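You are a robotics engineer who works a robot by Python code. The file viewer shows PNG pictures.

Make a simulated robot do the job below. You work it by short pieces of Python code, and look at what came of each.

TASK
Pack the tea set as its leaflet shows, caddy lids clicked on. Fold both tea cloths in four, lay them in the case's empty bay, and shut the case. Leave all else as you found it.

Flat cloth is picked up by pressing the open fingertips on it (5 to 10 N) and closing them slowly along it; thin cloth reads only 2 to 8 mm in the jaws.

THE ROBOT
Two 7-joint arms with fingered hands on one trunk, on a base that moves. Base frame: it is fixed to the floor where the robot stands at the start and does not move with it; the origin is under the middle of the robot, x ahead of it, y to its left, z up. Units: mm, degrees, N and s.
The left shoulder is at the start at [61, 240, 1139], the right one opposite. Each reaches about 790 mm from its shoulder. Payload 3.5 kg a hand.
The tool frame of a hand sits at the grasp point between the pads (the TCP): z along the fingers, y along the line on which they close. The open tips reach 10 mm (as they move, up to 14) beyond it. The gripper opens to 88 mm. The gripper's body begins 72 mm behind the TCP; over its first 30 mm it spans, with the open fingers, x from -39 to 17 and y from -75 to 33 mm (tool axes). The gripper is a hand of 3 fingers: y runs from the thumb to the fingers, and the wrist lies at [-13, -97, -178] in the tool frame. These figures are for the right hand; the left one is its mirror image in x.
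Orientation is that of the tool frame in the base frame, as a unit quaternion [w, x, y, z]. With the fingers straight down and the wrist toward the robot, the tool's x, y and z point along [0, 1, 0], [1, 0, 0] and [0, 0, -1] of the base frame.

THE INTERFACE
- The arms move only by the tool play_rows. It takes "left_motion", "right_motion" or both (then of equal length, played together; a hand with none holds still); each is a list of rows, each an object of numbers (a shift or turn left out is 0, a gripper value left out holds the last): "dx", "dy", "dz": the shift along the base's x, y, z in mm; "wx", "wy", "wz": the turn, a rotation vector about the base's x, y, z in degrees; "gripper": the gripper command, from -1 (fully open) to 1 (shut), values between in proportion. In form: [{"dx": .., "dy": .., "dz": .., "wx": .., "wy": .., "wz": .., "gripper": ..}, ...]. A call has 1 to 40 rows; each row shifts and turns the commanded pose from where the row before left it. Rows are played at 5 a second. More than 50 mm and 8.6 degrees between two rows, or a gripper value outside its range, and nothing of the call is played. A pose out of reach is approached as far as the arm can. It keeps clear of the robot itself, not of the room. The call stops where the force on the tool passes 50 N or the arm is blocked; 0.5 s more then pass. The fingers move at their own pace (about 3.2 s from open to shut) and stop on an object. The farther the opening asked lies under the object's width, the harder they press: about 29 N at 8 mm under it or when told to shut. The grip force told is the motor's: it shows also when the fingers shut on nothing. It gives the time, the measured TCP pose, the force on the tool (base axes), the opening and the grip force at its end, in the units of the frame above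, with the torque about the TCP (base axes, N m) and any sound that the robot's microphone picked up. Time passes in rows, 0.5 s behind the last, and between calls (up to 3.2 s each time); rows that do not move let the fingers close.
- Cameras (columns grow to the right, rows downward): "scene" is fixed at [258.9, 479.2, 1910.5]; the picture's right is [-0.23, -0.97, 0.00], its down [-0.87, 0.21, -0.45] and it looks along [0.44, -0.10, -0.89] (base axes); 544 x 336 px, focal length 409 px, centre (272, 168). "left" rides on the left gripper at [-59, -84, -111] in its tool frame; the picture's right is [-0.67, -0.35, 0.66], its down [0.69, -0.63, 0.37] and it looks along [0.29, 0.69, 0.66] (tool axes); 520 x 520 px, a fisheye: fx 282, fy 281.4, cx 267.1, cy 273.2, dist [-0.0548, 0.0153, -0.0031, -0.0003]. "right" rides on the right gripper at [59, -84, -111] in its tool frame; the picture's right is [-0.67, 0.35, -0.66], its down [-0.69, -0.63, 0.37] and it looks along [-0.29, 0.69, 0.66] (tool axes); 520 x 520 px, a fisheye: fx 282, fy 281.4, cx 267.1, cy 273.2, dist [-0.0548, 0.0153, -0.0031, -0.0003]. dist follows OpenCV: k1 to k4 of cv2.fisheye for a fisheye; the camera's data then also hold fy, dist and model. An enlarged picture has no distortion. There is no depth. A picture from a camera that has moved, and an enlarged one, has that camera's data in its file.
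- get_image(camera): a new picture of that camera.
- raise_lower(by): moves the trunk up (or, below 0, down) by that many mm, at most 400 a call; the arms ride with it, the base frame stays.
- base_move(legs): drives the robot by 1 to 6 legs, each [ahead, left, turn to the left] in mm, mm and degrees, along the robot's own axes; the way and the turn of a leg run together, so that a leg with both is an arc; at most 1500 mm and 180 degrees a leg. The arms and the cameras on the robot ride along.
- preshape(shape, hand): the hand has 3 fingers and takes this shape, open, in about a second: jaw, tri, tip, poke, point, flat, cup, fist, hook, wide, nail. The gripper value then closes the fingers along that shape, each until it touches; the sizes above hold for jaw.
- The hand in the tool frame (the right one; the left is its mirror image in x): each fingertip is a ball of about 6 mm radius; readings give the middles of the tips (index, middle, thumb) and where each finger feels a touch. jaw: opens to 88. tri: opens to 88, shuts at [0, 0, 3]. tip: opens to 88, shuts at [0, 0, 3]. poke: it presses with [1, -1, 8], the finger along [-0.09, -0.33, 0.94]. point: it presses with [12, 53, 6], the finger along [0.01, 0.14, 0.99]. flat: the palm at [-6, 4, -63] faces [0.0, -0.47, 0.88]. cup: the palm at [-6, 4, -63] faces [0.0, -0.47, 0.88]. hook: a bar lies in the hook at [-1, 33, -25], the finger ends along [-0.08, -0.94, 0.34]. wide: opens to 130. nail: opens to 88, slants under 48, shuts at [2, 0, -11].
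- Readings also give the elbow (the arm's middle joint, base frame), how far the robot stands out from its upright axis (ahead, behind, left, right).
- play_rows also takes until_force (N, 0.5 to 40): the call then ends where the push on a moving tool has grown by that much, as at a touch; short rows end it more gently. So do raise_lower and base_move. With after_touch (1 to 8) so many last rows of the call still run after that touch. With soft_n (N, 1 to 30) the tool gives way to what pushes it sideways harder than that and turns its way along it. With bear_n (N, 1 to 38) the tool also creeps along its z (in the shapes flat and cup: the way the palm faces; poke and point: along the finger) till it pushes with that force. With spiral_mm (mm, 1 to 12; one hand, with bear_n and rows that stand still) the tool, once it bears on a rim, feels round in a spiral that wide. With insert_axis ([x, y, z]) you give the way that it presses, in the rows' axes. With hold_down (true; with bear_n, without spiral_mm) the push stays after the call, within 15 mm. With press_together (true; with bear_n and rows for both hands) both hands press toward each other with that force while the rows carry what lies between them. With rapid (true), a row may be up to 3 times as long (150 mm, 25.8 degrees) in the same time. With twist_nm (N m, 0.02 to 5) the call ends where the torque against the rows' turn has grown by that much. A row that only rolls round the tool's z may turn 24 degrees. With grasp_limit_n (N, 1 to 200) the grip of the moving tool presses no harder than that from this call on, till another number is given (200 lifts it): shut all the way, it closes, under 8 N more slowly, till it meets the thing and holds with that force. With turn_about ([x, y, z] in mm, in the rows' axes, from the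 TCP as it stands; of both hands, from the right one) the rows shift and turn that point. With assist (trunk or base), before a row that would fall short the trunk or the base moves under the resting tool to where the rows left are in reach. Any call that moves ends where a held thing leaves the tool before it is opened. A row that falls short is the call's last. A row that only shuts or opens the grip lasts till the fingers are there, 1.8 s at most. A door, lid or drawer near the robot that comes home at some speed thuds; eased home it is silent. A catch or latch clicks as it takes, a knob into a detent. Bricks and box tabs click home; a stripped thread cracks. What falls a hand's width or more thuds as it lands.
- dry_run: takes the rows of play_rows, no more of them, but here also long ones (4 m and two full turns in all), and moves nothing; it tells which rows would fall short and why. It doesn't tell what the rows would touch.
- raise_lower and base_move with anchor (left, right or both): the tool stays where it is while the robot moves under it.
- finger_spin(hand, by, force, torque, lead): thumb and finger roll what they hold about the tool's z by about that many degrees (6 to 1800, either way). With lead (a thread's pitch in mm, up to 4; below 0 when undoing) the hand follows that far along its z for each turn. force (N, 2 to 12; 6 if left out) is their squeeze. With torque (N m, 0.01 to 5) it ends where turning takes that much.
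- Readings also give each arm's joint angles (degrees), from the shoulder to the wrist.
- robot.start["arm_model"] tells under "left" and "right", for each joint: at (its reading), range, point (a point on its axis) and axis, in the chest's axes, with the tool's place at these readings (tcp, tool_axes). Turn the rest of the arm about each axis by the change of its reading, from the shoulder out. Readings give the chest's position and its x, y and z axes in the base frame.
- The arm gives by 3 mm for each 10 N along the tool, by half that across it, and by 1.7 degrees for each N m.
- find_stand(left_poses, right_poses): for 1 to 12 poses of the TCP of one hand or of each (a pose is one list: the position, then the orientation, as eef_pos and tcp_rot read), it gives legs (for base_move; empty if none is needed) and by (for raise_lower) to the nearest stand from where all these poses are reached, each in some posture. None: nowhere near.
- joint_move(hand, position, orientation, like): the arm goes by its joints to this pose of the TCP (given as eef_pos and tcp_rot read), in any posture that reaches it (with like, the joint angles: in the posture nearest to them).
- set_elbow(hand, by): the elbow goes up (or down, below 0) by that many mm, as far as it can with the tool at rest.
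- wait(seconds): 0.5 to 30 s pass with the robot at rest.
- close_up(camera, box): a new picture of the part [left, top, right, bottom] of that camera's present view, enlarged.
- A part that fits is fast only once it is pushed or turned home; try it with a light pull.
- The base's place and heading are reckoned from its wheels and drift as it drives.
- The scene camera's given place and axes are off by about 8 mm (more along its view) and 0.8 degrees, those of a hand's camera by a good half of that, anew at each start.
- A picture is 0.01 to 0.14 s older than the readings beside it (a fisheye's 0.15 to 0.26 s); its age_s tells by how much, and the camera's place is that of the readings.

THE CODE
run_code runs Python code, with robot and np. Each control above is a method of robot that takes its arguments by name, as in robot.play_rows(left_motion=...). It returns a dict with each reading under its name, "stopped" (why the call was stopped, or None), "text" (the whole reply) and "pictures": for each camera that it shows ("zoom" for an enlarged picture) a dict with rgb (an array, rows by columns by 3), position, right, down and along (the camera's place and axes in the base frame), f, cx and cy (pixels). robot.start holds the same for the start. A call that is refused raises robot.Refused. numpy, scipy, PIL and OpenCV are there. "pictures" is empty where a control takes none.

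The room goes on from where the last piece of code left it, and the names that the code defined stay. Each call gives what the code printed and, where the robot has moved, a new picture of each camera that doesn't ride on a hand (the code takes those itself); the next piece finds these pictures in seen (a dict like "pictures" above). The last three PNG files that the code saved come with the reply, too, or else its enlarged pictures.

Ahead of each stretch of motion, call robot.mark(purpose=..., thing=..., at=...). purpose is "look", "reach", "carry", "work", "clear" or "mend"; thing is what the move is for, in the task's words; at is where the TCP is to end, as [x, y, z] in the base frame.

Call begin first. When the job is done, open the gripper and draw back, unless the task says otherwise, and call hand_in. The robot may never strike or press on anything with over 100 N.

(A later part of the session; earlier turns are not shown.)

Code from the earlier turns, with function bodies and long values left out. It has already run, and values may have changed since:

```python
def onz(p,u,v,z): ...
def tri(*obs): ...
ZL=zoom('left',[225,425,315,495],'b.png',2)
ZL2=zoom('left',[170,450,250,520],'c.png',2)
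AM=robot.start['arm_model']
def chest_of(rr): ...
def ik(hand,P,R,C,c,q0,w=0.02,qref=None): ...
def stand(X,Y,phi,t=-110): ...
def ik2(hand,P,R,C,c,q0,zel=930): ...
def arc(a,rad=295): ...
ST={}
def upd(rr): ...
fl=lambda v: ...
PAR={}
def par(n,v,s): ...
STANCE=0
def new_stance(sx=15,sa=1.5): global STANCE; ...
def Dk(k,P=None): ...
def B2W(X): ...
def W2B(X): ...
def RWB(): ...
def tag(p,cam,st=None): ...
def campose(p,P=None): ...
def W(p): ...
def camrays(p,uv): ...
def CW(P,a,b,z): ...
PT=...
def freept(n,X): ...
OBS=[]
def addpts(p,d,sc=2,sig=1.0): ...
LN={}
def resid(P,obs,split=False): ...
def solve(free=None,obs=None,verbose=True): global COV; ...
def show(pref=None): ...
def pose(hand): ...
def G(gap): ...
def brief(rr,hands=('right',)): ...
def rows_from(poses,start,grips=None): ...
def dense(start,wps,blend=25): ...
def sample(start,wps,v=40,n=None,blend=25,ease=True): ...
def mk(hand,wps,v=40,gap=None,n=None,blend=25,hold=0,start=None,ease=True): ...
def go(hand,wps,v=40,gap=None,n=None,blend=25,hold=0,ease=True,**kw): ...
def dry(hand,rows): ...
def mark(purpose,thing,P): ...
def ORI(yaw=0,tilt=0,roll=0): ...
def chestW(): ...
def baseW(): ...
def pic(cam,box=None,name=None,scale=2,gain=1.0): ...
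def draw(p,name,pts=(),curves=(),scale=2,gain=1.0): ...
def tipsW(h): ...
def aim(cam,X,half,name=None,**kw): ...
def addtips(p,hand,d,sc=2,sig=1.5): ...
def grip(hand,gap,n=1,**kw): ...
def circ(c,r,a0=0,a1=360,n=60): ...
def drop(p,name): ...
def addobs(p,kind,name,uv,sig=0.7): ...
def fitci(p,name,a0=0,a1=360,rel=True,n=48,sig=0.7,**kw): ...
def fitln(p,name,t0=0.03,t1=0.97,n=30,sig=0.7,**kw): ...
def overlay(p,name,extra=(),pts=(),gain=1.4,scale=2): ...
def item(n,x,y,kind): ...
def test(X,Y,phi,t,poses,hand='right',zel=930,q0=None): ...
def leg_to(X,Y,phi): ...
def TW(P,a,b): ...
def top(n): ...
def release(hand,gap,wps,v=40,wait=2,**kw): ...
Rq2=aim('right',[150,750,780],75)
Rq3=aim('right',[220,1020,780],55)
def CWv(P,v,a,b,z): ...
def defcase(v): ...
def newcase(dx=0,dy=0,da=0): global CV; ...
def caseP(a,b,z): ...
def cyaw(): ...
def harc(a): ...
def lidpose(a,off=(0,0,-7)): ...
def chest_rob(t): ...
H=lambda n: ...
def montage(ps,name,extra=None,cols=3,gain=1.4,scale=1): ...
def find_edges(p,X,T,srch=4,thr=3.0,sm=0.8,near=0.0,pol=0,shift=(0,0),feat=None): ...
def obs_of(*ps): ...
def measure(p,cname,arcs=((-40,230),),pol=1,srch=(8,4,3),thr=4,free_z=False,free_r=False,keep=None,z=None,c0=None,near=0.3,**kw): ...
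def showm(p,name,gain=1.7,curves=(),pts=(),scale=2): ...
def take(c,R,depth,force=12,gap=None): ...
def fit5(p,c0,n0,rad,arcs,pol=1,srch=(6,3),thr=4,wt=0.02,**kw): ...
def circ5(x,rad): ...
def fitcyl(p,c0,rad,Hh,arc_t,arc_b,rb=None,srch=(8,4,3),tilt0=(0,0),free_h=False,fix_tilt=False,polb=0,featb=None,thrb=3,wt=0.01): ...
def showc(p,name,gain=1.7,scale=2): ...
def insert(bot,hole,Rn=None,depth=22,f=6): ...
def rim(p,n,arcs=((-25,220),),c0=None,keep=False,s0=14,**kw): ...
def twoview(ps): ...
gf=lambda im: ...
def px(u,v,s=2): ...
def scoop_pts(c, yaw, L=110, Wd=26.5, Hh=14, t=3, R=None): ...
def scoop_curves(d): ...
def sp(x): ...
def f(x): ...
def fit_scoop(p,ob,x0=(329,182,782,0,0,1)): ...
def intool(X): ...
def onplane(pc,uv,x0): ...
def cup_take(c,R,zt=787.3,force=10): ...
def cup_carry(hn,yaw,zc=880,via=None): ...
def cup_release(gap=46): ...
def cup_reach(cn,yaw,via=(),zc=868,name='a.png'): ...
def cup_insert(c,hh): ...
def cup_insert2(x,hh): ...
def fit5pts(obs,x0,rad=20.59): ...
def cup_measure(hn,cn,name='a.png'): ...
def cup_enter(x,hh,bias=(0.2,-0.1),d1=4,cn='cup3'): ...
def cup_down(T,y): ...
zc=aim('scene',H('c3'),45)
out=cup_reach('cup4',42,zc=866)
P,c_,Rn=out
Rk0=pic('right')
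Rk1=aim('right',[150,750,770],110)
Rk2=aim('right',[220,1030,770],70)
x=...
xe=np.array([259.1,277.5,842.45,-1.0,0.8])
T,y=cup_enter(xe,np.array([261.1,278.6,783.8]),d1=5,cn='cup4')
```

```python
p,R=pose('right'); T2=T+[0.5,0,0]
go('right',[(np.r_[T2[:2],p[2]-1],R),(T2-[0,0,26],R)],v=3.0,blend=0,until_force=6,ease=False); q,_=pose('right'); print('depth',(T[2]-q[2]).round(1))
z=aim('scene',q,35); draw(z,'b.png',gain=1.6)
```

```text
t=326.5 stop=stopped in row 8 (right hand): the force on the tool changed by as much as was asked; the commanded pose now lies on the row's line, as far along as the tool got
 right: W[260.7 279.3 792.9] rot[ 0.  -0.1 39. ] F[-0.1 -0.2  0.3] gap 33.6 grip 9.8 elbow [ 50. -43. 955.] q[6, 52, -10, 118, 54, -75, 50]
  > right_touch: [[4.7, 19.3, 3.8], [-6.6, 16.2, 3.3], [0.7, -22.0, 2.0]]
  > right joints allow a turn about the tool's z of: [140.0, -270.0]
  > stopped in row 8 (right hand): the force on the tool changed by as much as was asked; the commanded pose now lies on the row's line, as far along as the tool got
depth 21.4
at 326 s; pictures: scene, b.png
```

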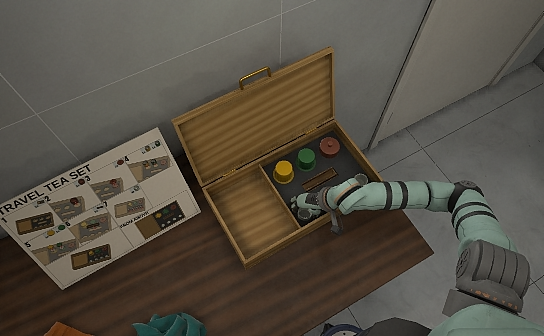

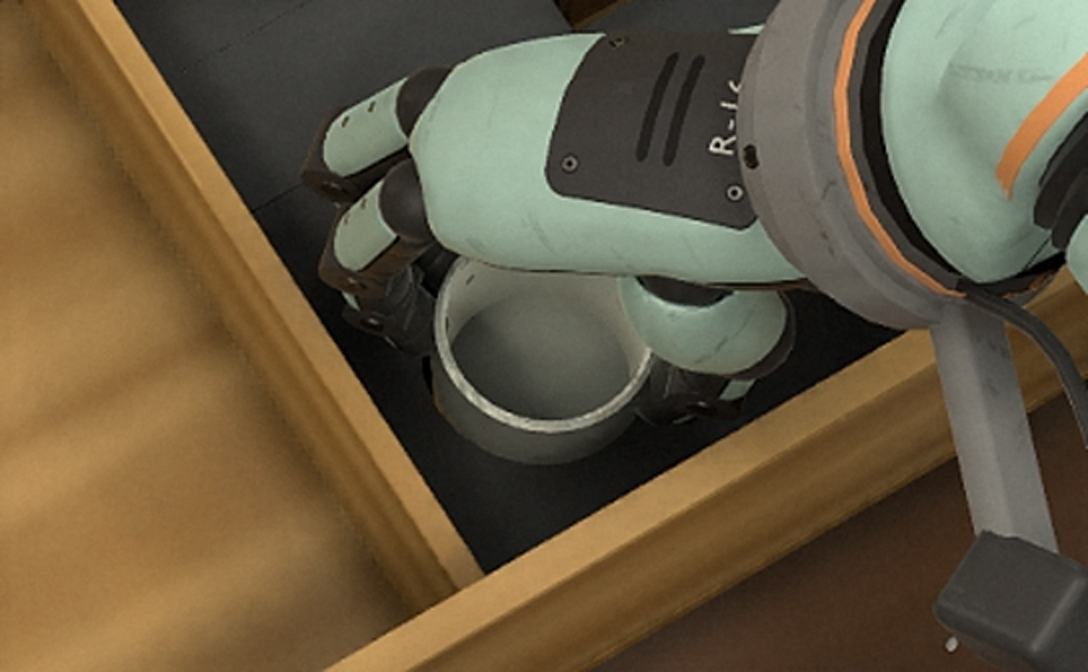

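```python
r=cup_release(45)
z=aim('scene',caseP(120,150,800),75); draw(z,'a.png',gain=1.4)
draw(Rk1,'b.png',gain=1.5); draw(Rk2,'c.png',gain=1.5)
```

```text
t=328.9 stop=None
 right: W[260.8 279.1 837.3] rot[ 0.  -0.1 38.9] F[-0.9 -0.5 -2. ] gap 44.8 grip 0.0 elbow [ 67. -49. 976.] q[7, 57, -8, 123, 62, -82, 55]
  > right joints allow a turn about the tool's z of: [120.0, -280.0]
at 329 s; pictures: scene, a.png, b.png, c.png
```

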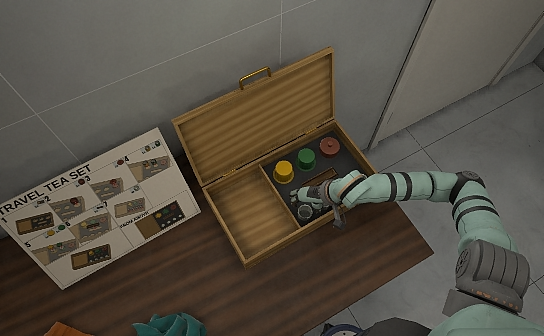

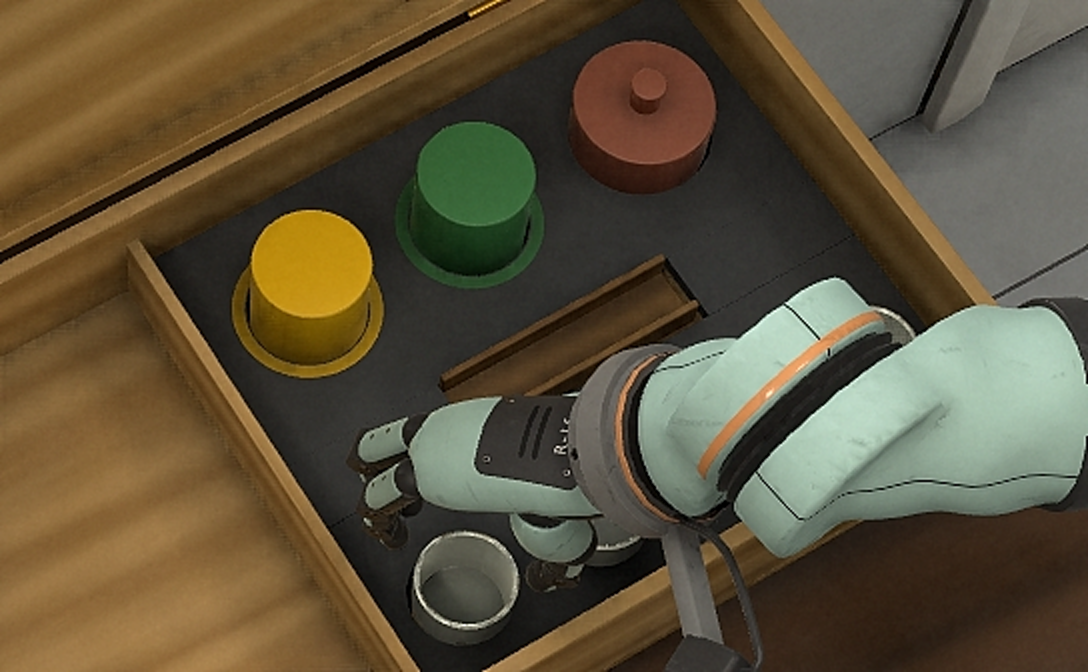

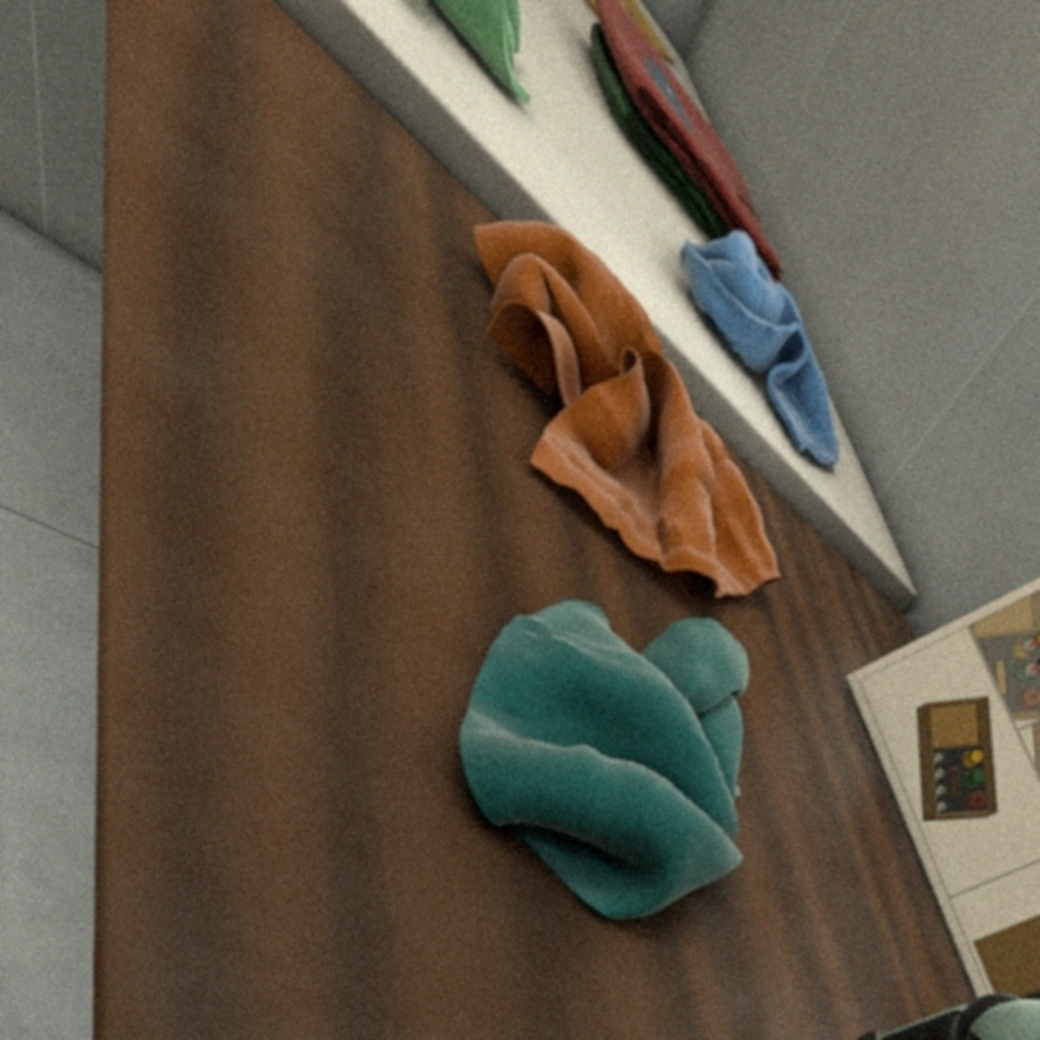

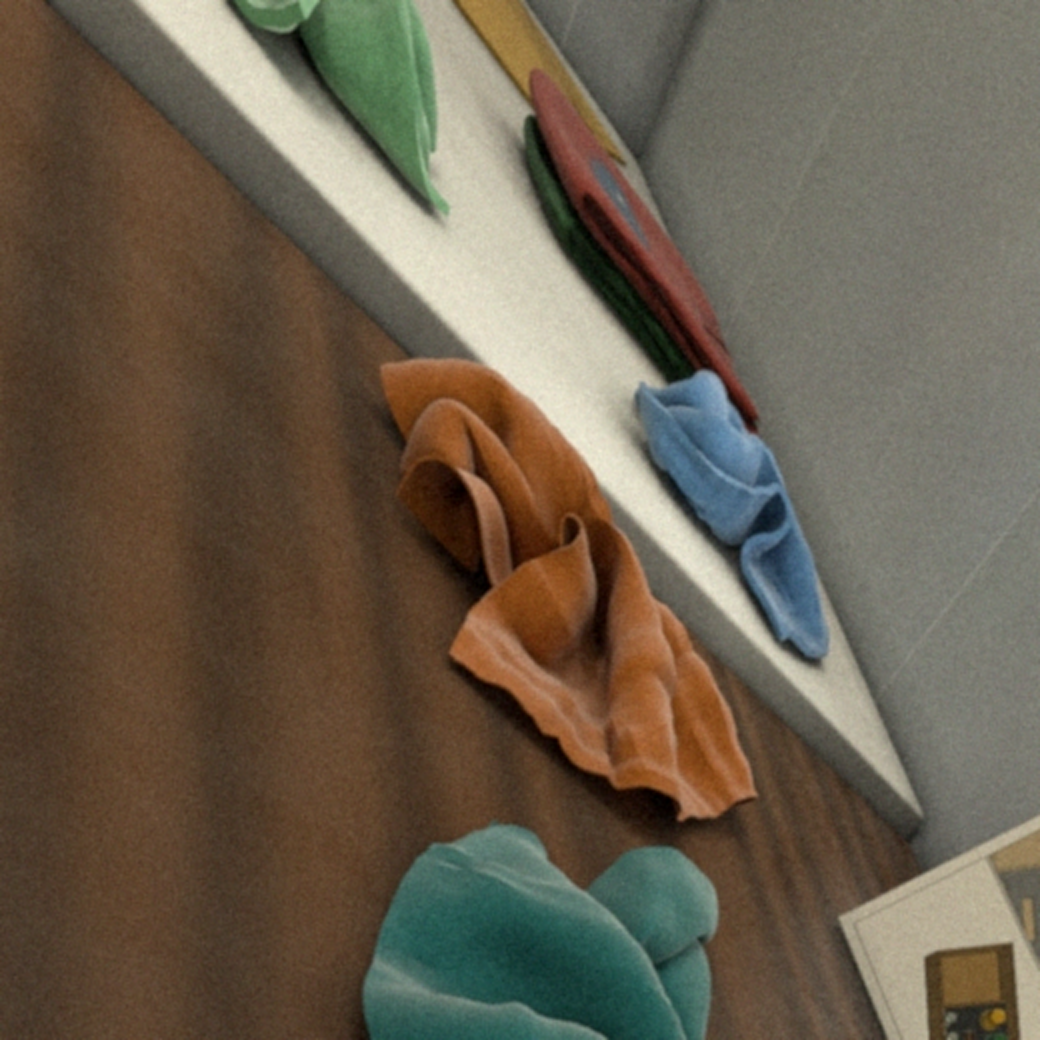

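```python
draw(Rq2,'a.png',gain=1.5); draw(Rq3,'b.png',gain=1.5)
Ln=pic('left'); draw(Ln,'c.png',gain=1.4)
for q_ in (Rq2,Rq3,ZL,ZL2,Ln): print(campose(q_)[0].round())
print(pose('left'), ST['left_joint angles'], AM['left']['range'], AM['right']['range'])
```

```text
[  11.  573. 1060.]
[  11.  573. 1060.]
[ -54.  360. 1270.]
Traceback (most recent call last):
  File "code144", line 3, in <module>
    for q_ in (Rq2,Rq3,ZL,ZL2,Ln): print(campose(q_)[0].round())
                                         ~~~~~~~^^^^
  File "code36", line 23, in campose
    P=PAR if P is None else P; c=p['cam']
                                 ~^^^^^^^
KeyError: 'cam'
at 329 s; pictures: a.png, b.png, c.png
```

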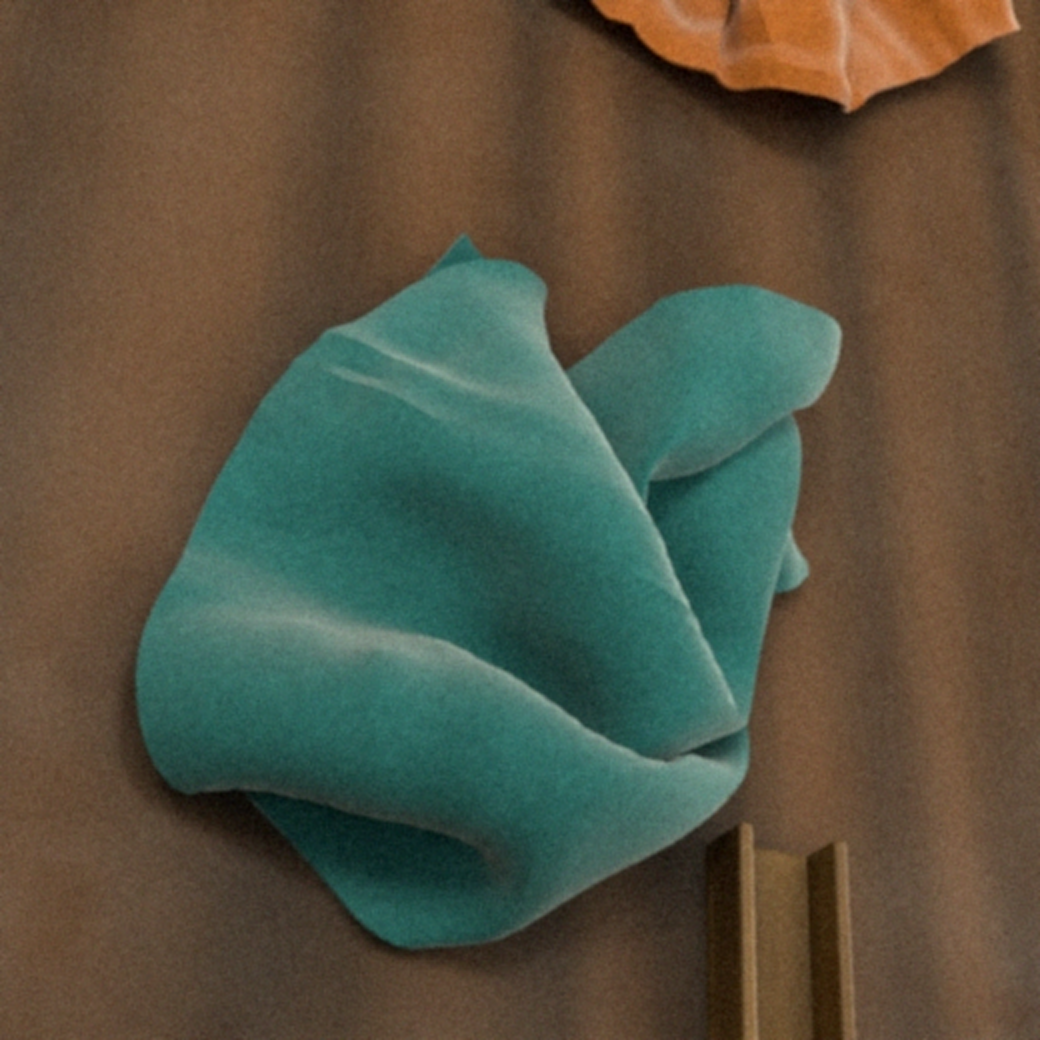

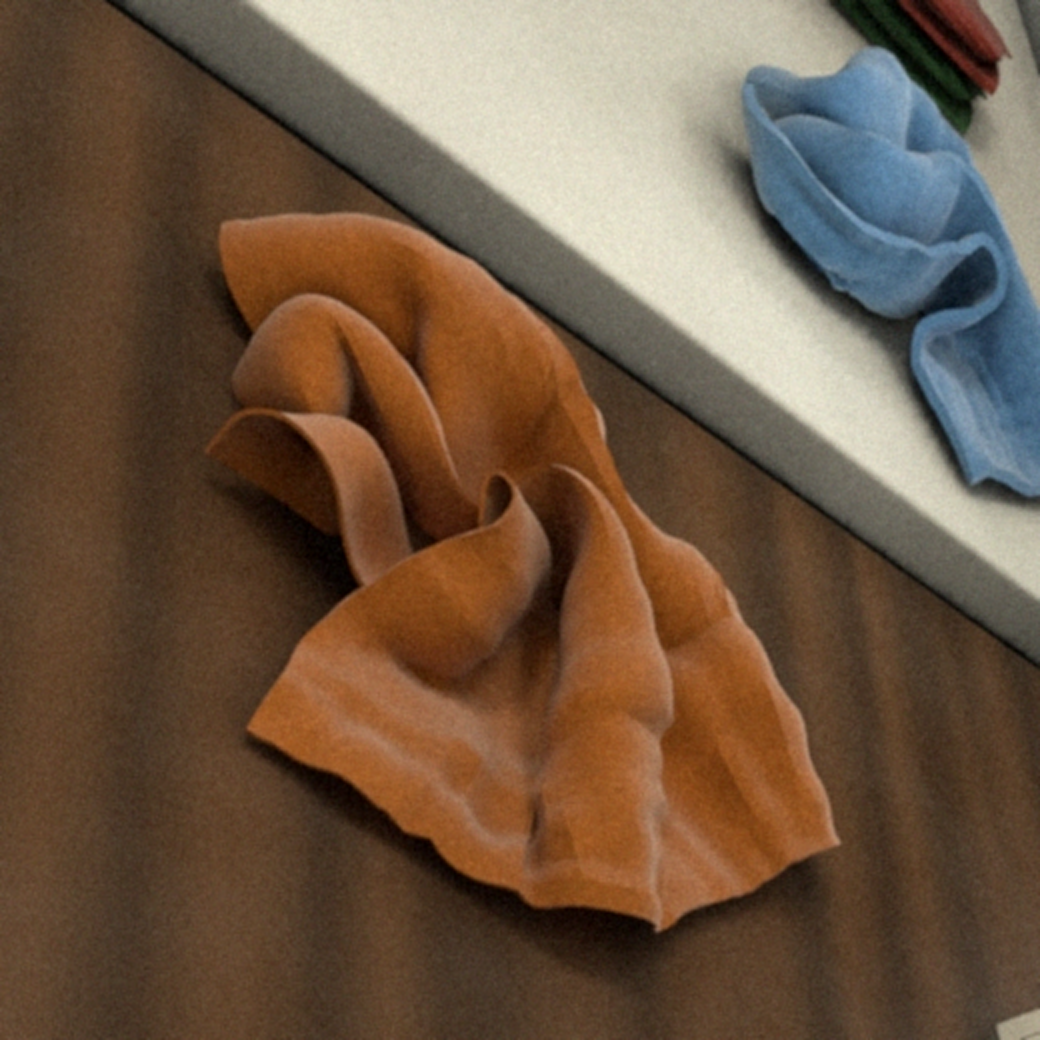

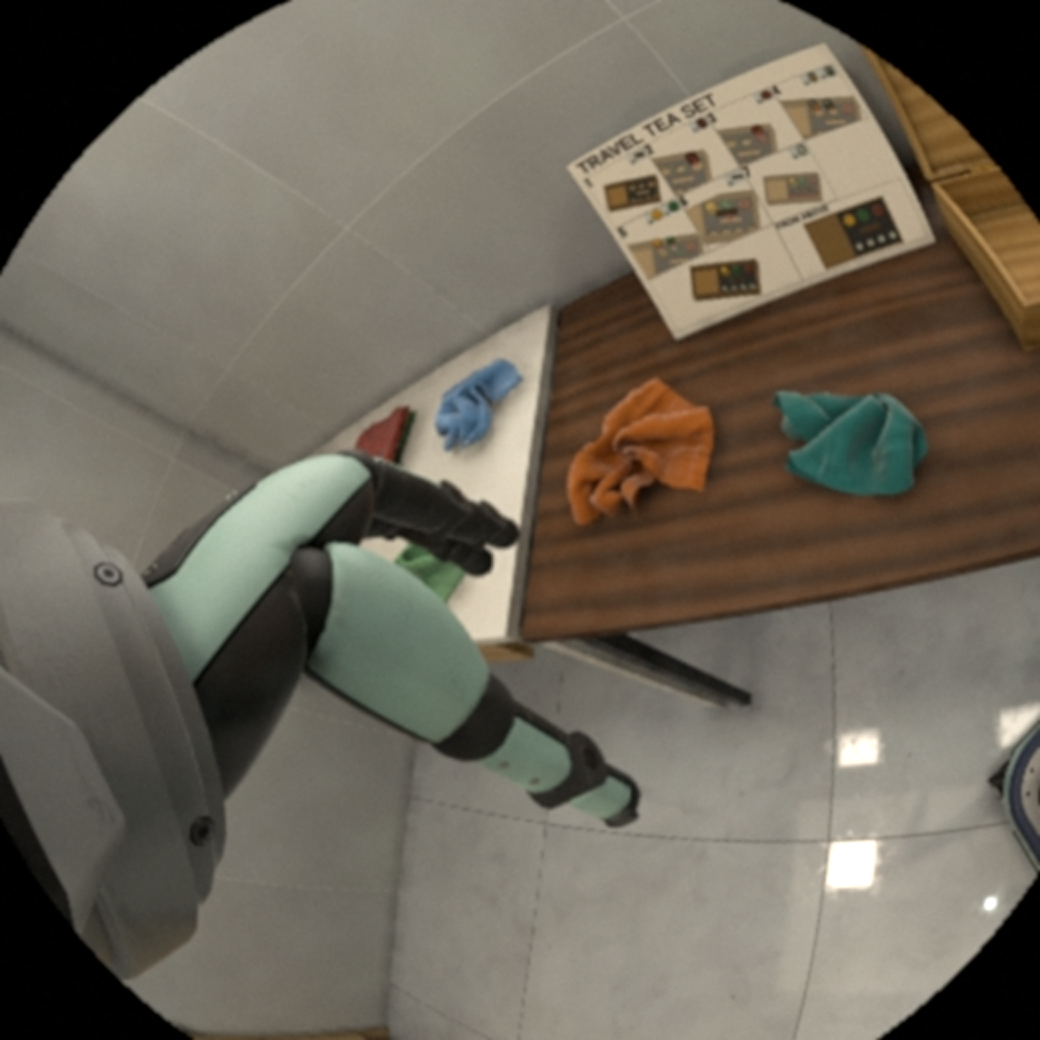

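```python
La=aim('left',[150,760,770],55); Lb=aim('left',[220,1040,770],55)
draw(La,'a.png',gain=1.4); draw(Lb,'b.png',gain=1.4)
print([k for k in PT if not k.startswith('tip')]); print(list(LN))
print({k:round(v,2) for k,v in PAR.items() if k.startswith(('left','right','scene'))})
print(pose('left'), ST['left_joint angles'], AM['left']['range'], AM['right']['range'])
from collections import Counter
print(Counter((o[0]['cam'],o[0]['st']) for o in OBS), STANCE)
```

```text
['c_RF', 'c_LF', 'c_RB', 'c_LB', 'b_LF', 'b_RF', 's_BL', 's_BR', 's_FR', 's_FL', 'l_LT', 'l_RT', 'hL', 'hR', 'div', 'lfBR', 'lfTR', 'hLL', 'hLR', 'hRL', 'hRR', 'fL', 'fR', 't_RB', 't_RF', 'c_RF@0', 'i_RF@0', 'b_RF@0', 'k_RF@0', 's_RF@0', 'c_LF@0', 'i_LF@0', 'b_LF@0', 'k_LF@0', 's_LF@0', 'c_RB@0', 'i_RB@0', 'b_RB@0', 'k_RB@0', 's_RB@0', 'c_LB@0', 'i_LB@0', 'b_LB@0', 'k_LB@0', 's_LB@0', 'c_RF@1', 'i_RF@1', 'b_RF@1', 'k_RF@1', 's_RF@1', 'c_LF@1', 'i_LF@1', 'b_LF@1', 'k_LF@1', 's_LF@1', 'c_RB@1', 'i_RB@1', 'b_RB@1', 'k_RB@1', 's_RB@1', 'c_LB@1', 'i_LB@1', 'b_LB@1', 'k_LB@1', 's_LB@1']
['t_back', 't_right', 't_front', 'cF@0', 'cB@0', 'cR@0', 'cL@0', 'iF@0', 'iB@0', 'iR@0', 'iL@0', 'bF@0', 'bB@0', 'bR@0', 'bL@0', 'kF@0', 'kB@0', 'kR@0', 'kL@0', 'sF@0', 'sB@0', 'sR@0', 'sL@0', 'cF@1', 'cB@1', 'cR@1', 'cL@1', 'iF@1', 'iB@1', 'iR@1', 'iL@1', 'bF@1', 'bB@1', 'bR@1', 'bL@1', 'kF@1', 'kB@1', 'kR@1', 'kL@1', 'sF@1', 'sB@1', 'sR@1', 'sL@1']
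{'scenetx': -0.88, 'scenerx': -0.31, 'scenety': 4.74, 'scenery': 0.57, 'scenetz': 10.53, 'scenerz': 0.19, 'lefttx': 0.34, 'leftrx': 0.32, 'leftty': 1.75, 'leftry': 0.43, 'lefttz': -6.16, 'leftrz': -0.6, 'righttx': 2.96, 'rightrx': 0.45, 'rightty': -1.04, 'rightry': -0.58, 'righttz': 0.23, 'rightrz': -0.33}
(array([-159.59683846,  798.81101351, 1160.3       ]), array([[-5.76015953e-01,  8.17433742e-01,  2.77497919e-03],
       [ 8.17437633e-01,  5.76016861e-01,  5.40164738e-04],
       [-1.15688592e-03,  2.57951593e-03, -9.99996004e-01]])) [18.4, 103.7, 24.8, 124.8, 126.2, -99.2, 75.2] [[-66.0, 170.0], [-23.0, 147.0], [-147.0, 147.0], [2.0, 144.0], [-164.0, 164.0], [-164.0, 164.0], [-172.0, 172.0]] [[-66.0, 170.0], [-23.0, 147.0], [-147.0, 147.0], [2.0, 144.0], [-164.0, 164.0], [-164.0, 164.0], [-172.0, 172.0]]
Counter({('scene', 0): 63, ('right', 2): 47, ('left', 1): 18, ('right', 1): 18, ('right', 0): 4, ('left', 0): 3}) 2
at 329 s; pictures: a.png, b.png
```

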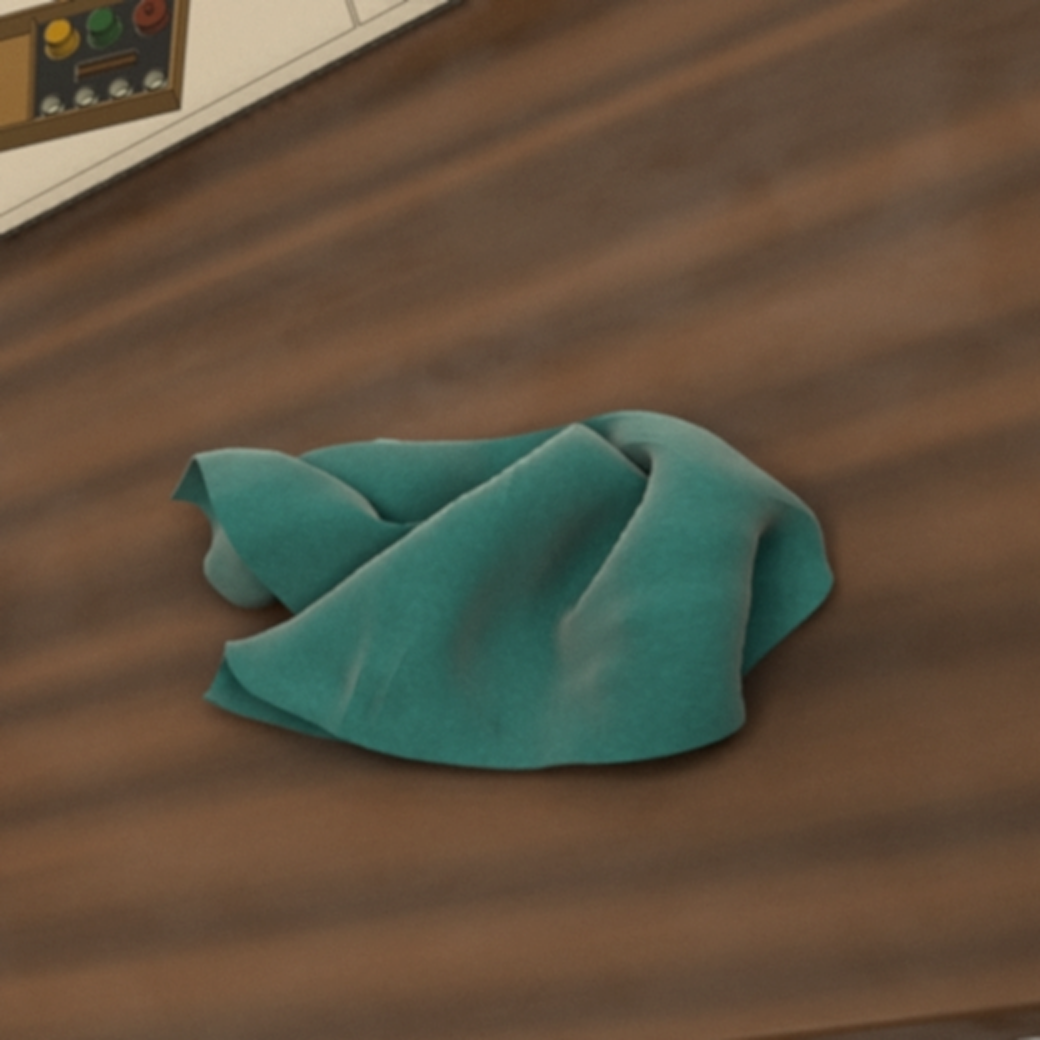

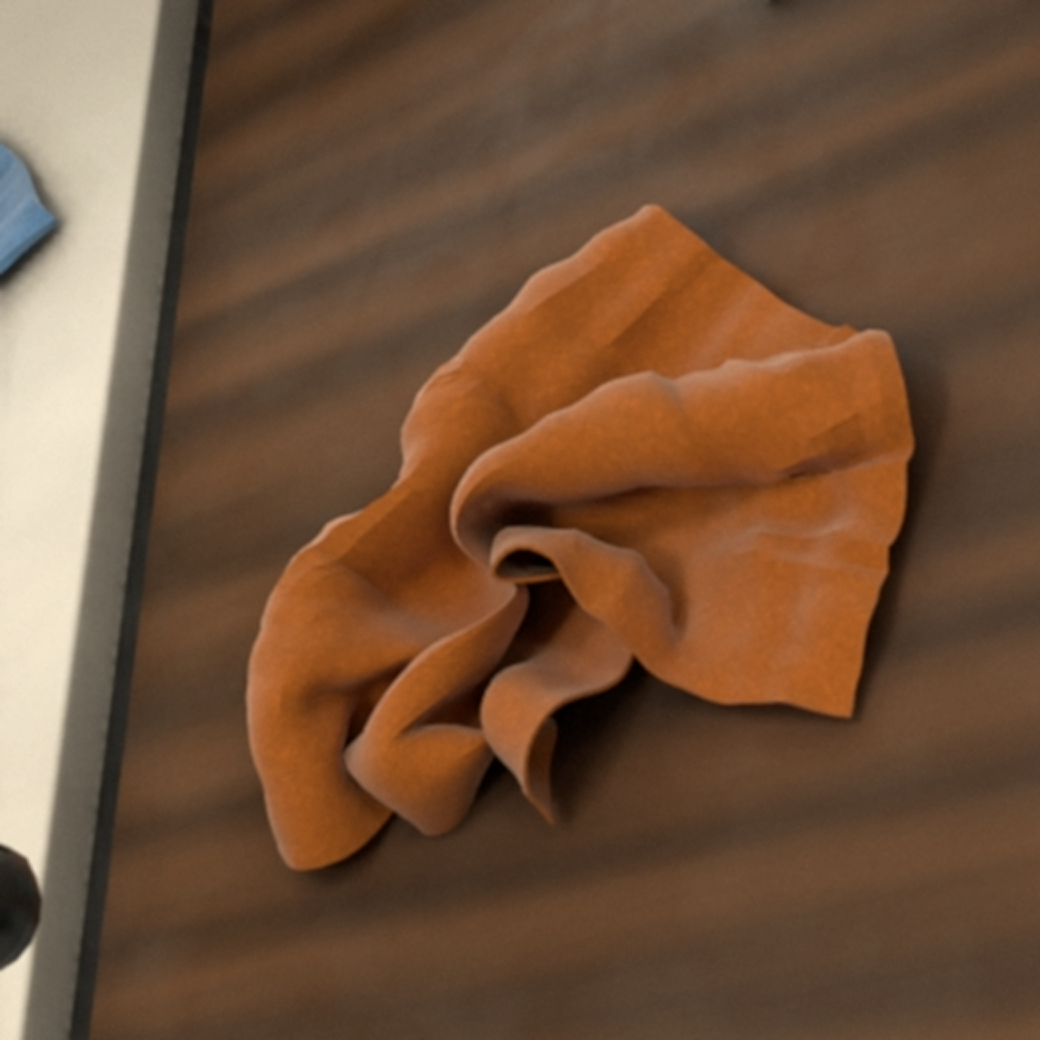

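```python
tl=tipsW('left'); print(np.round(tl,1))
Lt1=aim('left',(tl[0]+tl[1])/2,30); Lt2=aim('left',tl[2],30)
def ball(p,X,r=6):
    o=campose(p)[0]; d=(X-o)/np.linalg.norm(X-o); a=np.cross(d,[0,0,1]); a/=np.linalg.norm(a); b=np.cross(d,a); t=np.linspace(0,2*np.pi,40)
    return X+r*(np.outer(np.cos(t),a)+np.outer(np.sin(t),b))
draw(Lt1,'a.png',pts=tl[:2],curves=[ball(Lt1,t) for t in tl[:2]],gain=2.2); draw(Lt2,'b.png',pts=tl[2:],curves=[ball(Lt2,tl[2])],gain=2.2)
Lc=aim('left',[330,520,800],70); draw(Lc,'c.png',pts=[PT[k](PAR) for k in ('lfBR','c_LF@1','b_LF@1','c_LB@1','i_LF@1','i_LB@1')],gain=1.4)
print(PT['lfBR'](PAR),PT['lfTR'](PAR), onz(W(Ln),*px(748,702),0))
print([(o[0]['cam'],o[2]) for o in OBS if o[0]['cam']=='left'])
```

```text
[[-116.6  822.6 1158.4]
 [-122.8  834.9 1157.6]
 [-200.2  770.1 1158.7]]
[417.12851899 536.09118785 767.50053896] [ 569.15467482  543.10962049 1025.39962346] [  24.78847978 1153.27116345    0.        ]
[('left', 'l_LT'), ('left', 'c_LB'), ('left', 'c_LF'), ('left', 'b_LF'), ('left', 'lfTR'), ('left', 'lfBR'), ('left', 'div'), ('left', 'hLL'), ('left', 'hLR'), ('left', 'hRL'), ('left', 'hRR'), ('left', 's_BL'), ('left', 's_BR'), ('left', 's_FR'), ('left', 's_FL'), ('left', 'hL'), ('left', 'l_RT'), ('left', 'c_RF'), ('left', 'c_LF'), ('left', 'ryel@0'), ('left', 'rgrn@0')]
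at 329 s; pictures: a.png, b.png, c.png
```

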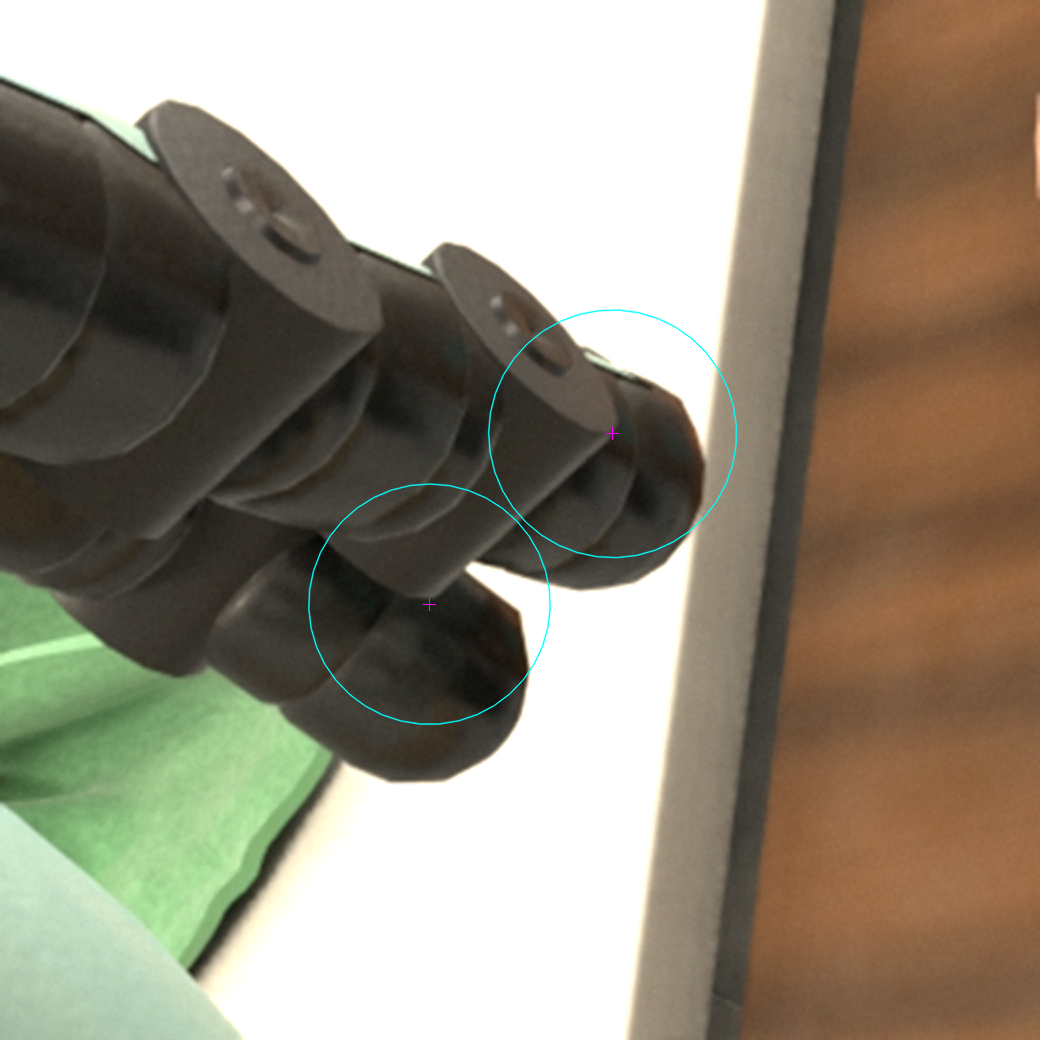

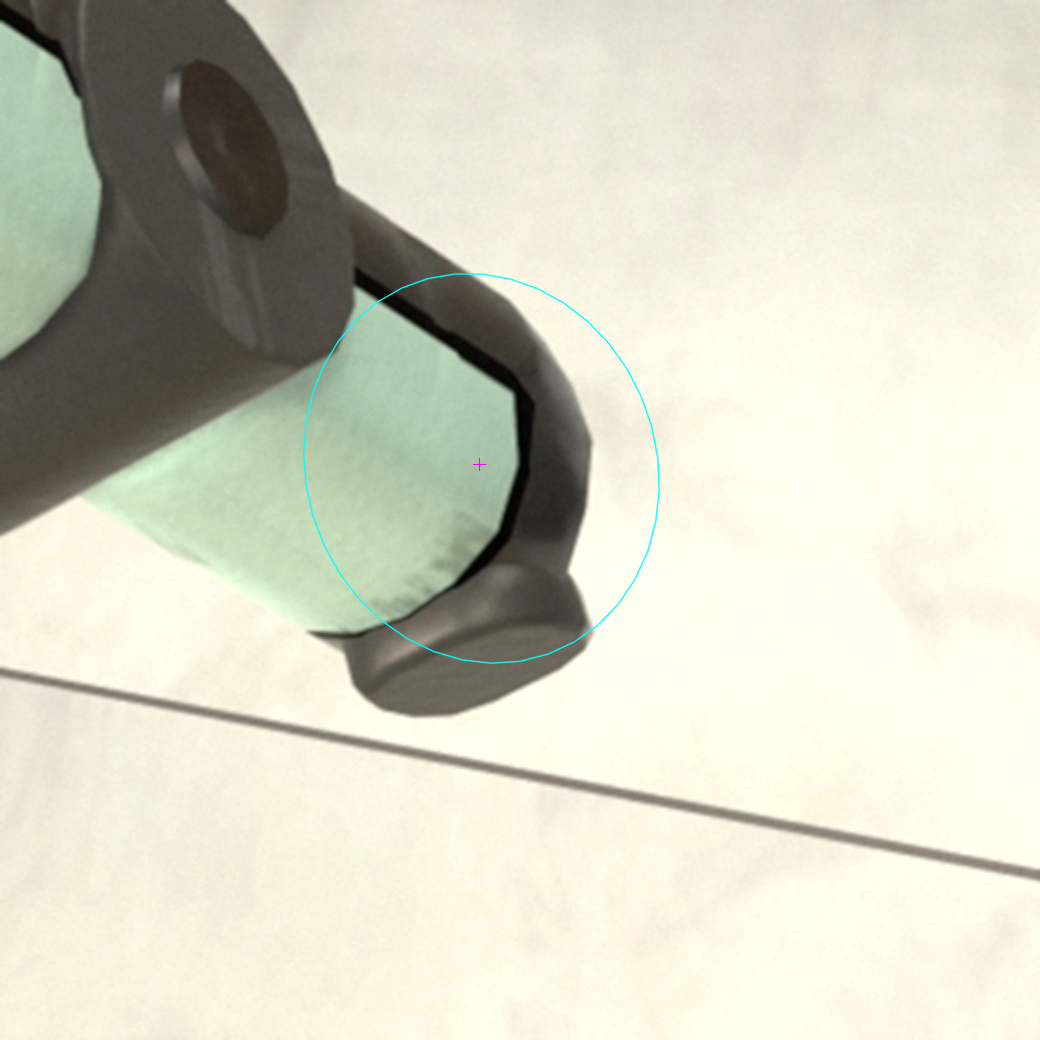

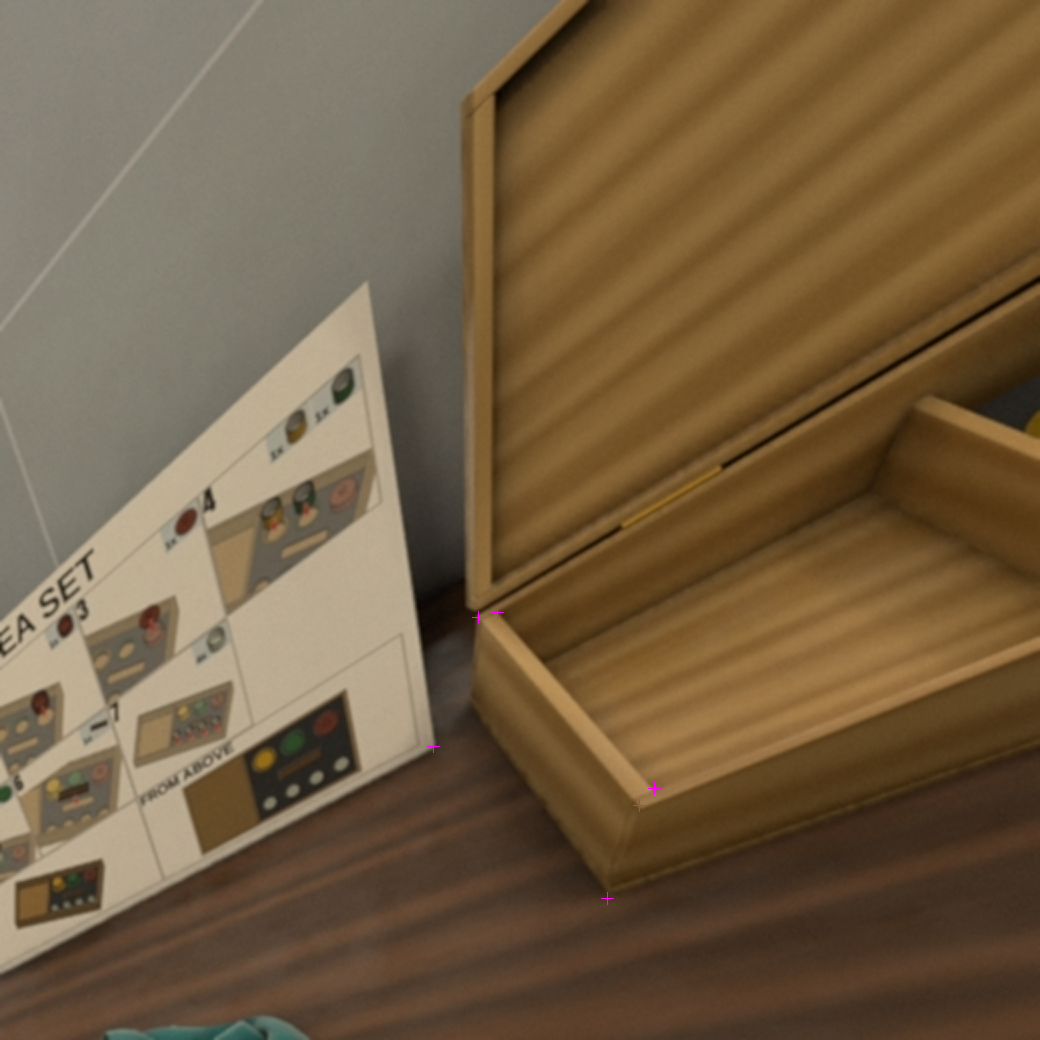

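```python
import copy
PAR_bak=dict(PAR); OBS_bak=list(OBS)
def newpt(n,X,s=30):
    for a,v in zip('xyz',X): par(n+a,float(v),s)
    PT[n]=lambda P,n=n: np.array([P[n+'x'],P[n+'y'],P[n+'z']])
addtips(Lt1,'left',{0:(588,472),1:(412,667)}); addtips(Lt2,'left',{2:(415,470)},sig=6)
addpts(Lc,{'lfBR':(436,748),'lfTR':(367,282),'c_LF@1':(636,808),'c_LB@1':(477,614)},sig=1.5)
cor={'oA':[(Lb,(852,716)),(Rq3,(248,731)),(Rk2,(449,654))],'oB':[(Lb,(652,204)),(Rq3,(840,843)),(Rk2,(757,797))],'oC':[(Lb,(554,826)),(Rq3,(205,450)),(Rk2,(397,493))],'t1':[(La,(203,697)),(Rq2,(463,234))]}
for n,l in cor.items():
    X,e=tri(*[(W(p_),*px(*uv)) for p_,uv in l]); print(n,X,e); newpt(n,X)
    for p_,uv in l: addpts(p_,{n:uv},sig=1.5)
solve(free=[k for k in PAR if k.startswith(('left','oA','oB','oC','t1'))])
print({k:round(v,2) for k,v in PAR.items() if k.startswith('left')})
for n,l in cor.items(): print(n,tri(*[(W(p_),*px(*uv)) for p_,uv in l]))
print('oD',tri((W(Lb),*px(298,868)),(W(Rq3),*px(221,222)),(W(Rk2),*px(381,365))))
print('t2?',onz(W(La),*px(172,498),770),onz(W(La),*px(172,498),785), 't3?',onz(W(Rq2),*px(807,575),760))
draw(Lt1,'a.png',pts=tl[:2],curves=[ball(Lt1,t) for t in tl[:2]],gain=2.2,scale=1)
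Ld=aim('left',[420,950,770],40); draw(Ld,'b.png',gain=1.4); Le=aim('left',[0,1200,760],50); draw(Le,'c.png',gain=1.4)
```

```text
oA [133.2 928.4 764.2] [0.3, 0.5, 0.5]
oB [317.6 981.  777.9] [1.4, 1.3, 1.2]
oC [ 122.5 1014.   767.4] [0.4, 0.6, 0.5]
t1 [130.1 825.5 771.4] [0.1, 0.1]
rms 1.52
{'lefttx': 2.2, 'leftrx': 0.04, 'leftty': -1.17, 'leftry': 0.19, 'lefttz': -9.58, 'leftrz': -0.56}
oA (array([133.2, 928.4, 764.2]), [0.3, 0.6, 0.4])
oB (array([318.2, 981.9, 777.4]), [1.3, 1.2, 1.0])
oC (array([ 122.6, 1014.6,  767.1]), [0.5, 0.5, 0.5])
t1 (array([129.7, 824.7, 772.2]), [0.1, 0.1])
oD (array([ 125.2, 1097.8,  774.2]), [0.7, 0.7, 0.6])
t2? [220.1734374 828.8408327 770.       ] [207.81574693 824.88280208 785.        ] t3? [221.43544453 764.25751984 760.        ]
at 329 s; pictures: a.png, b.png, c.png
```

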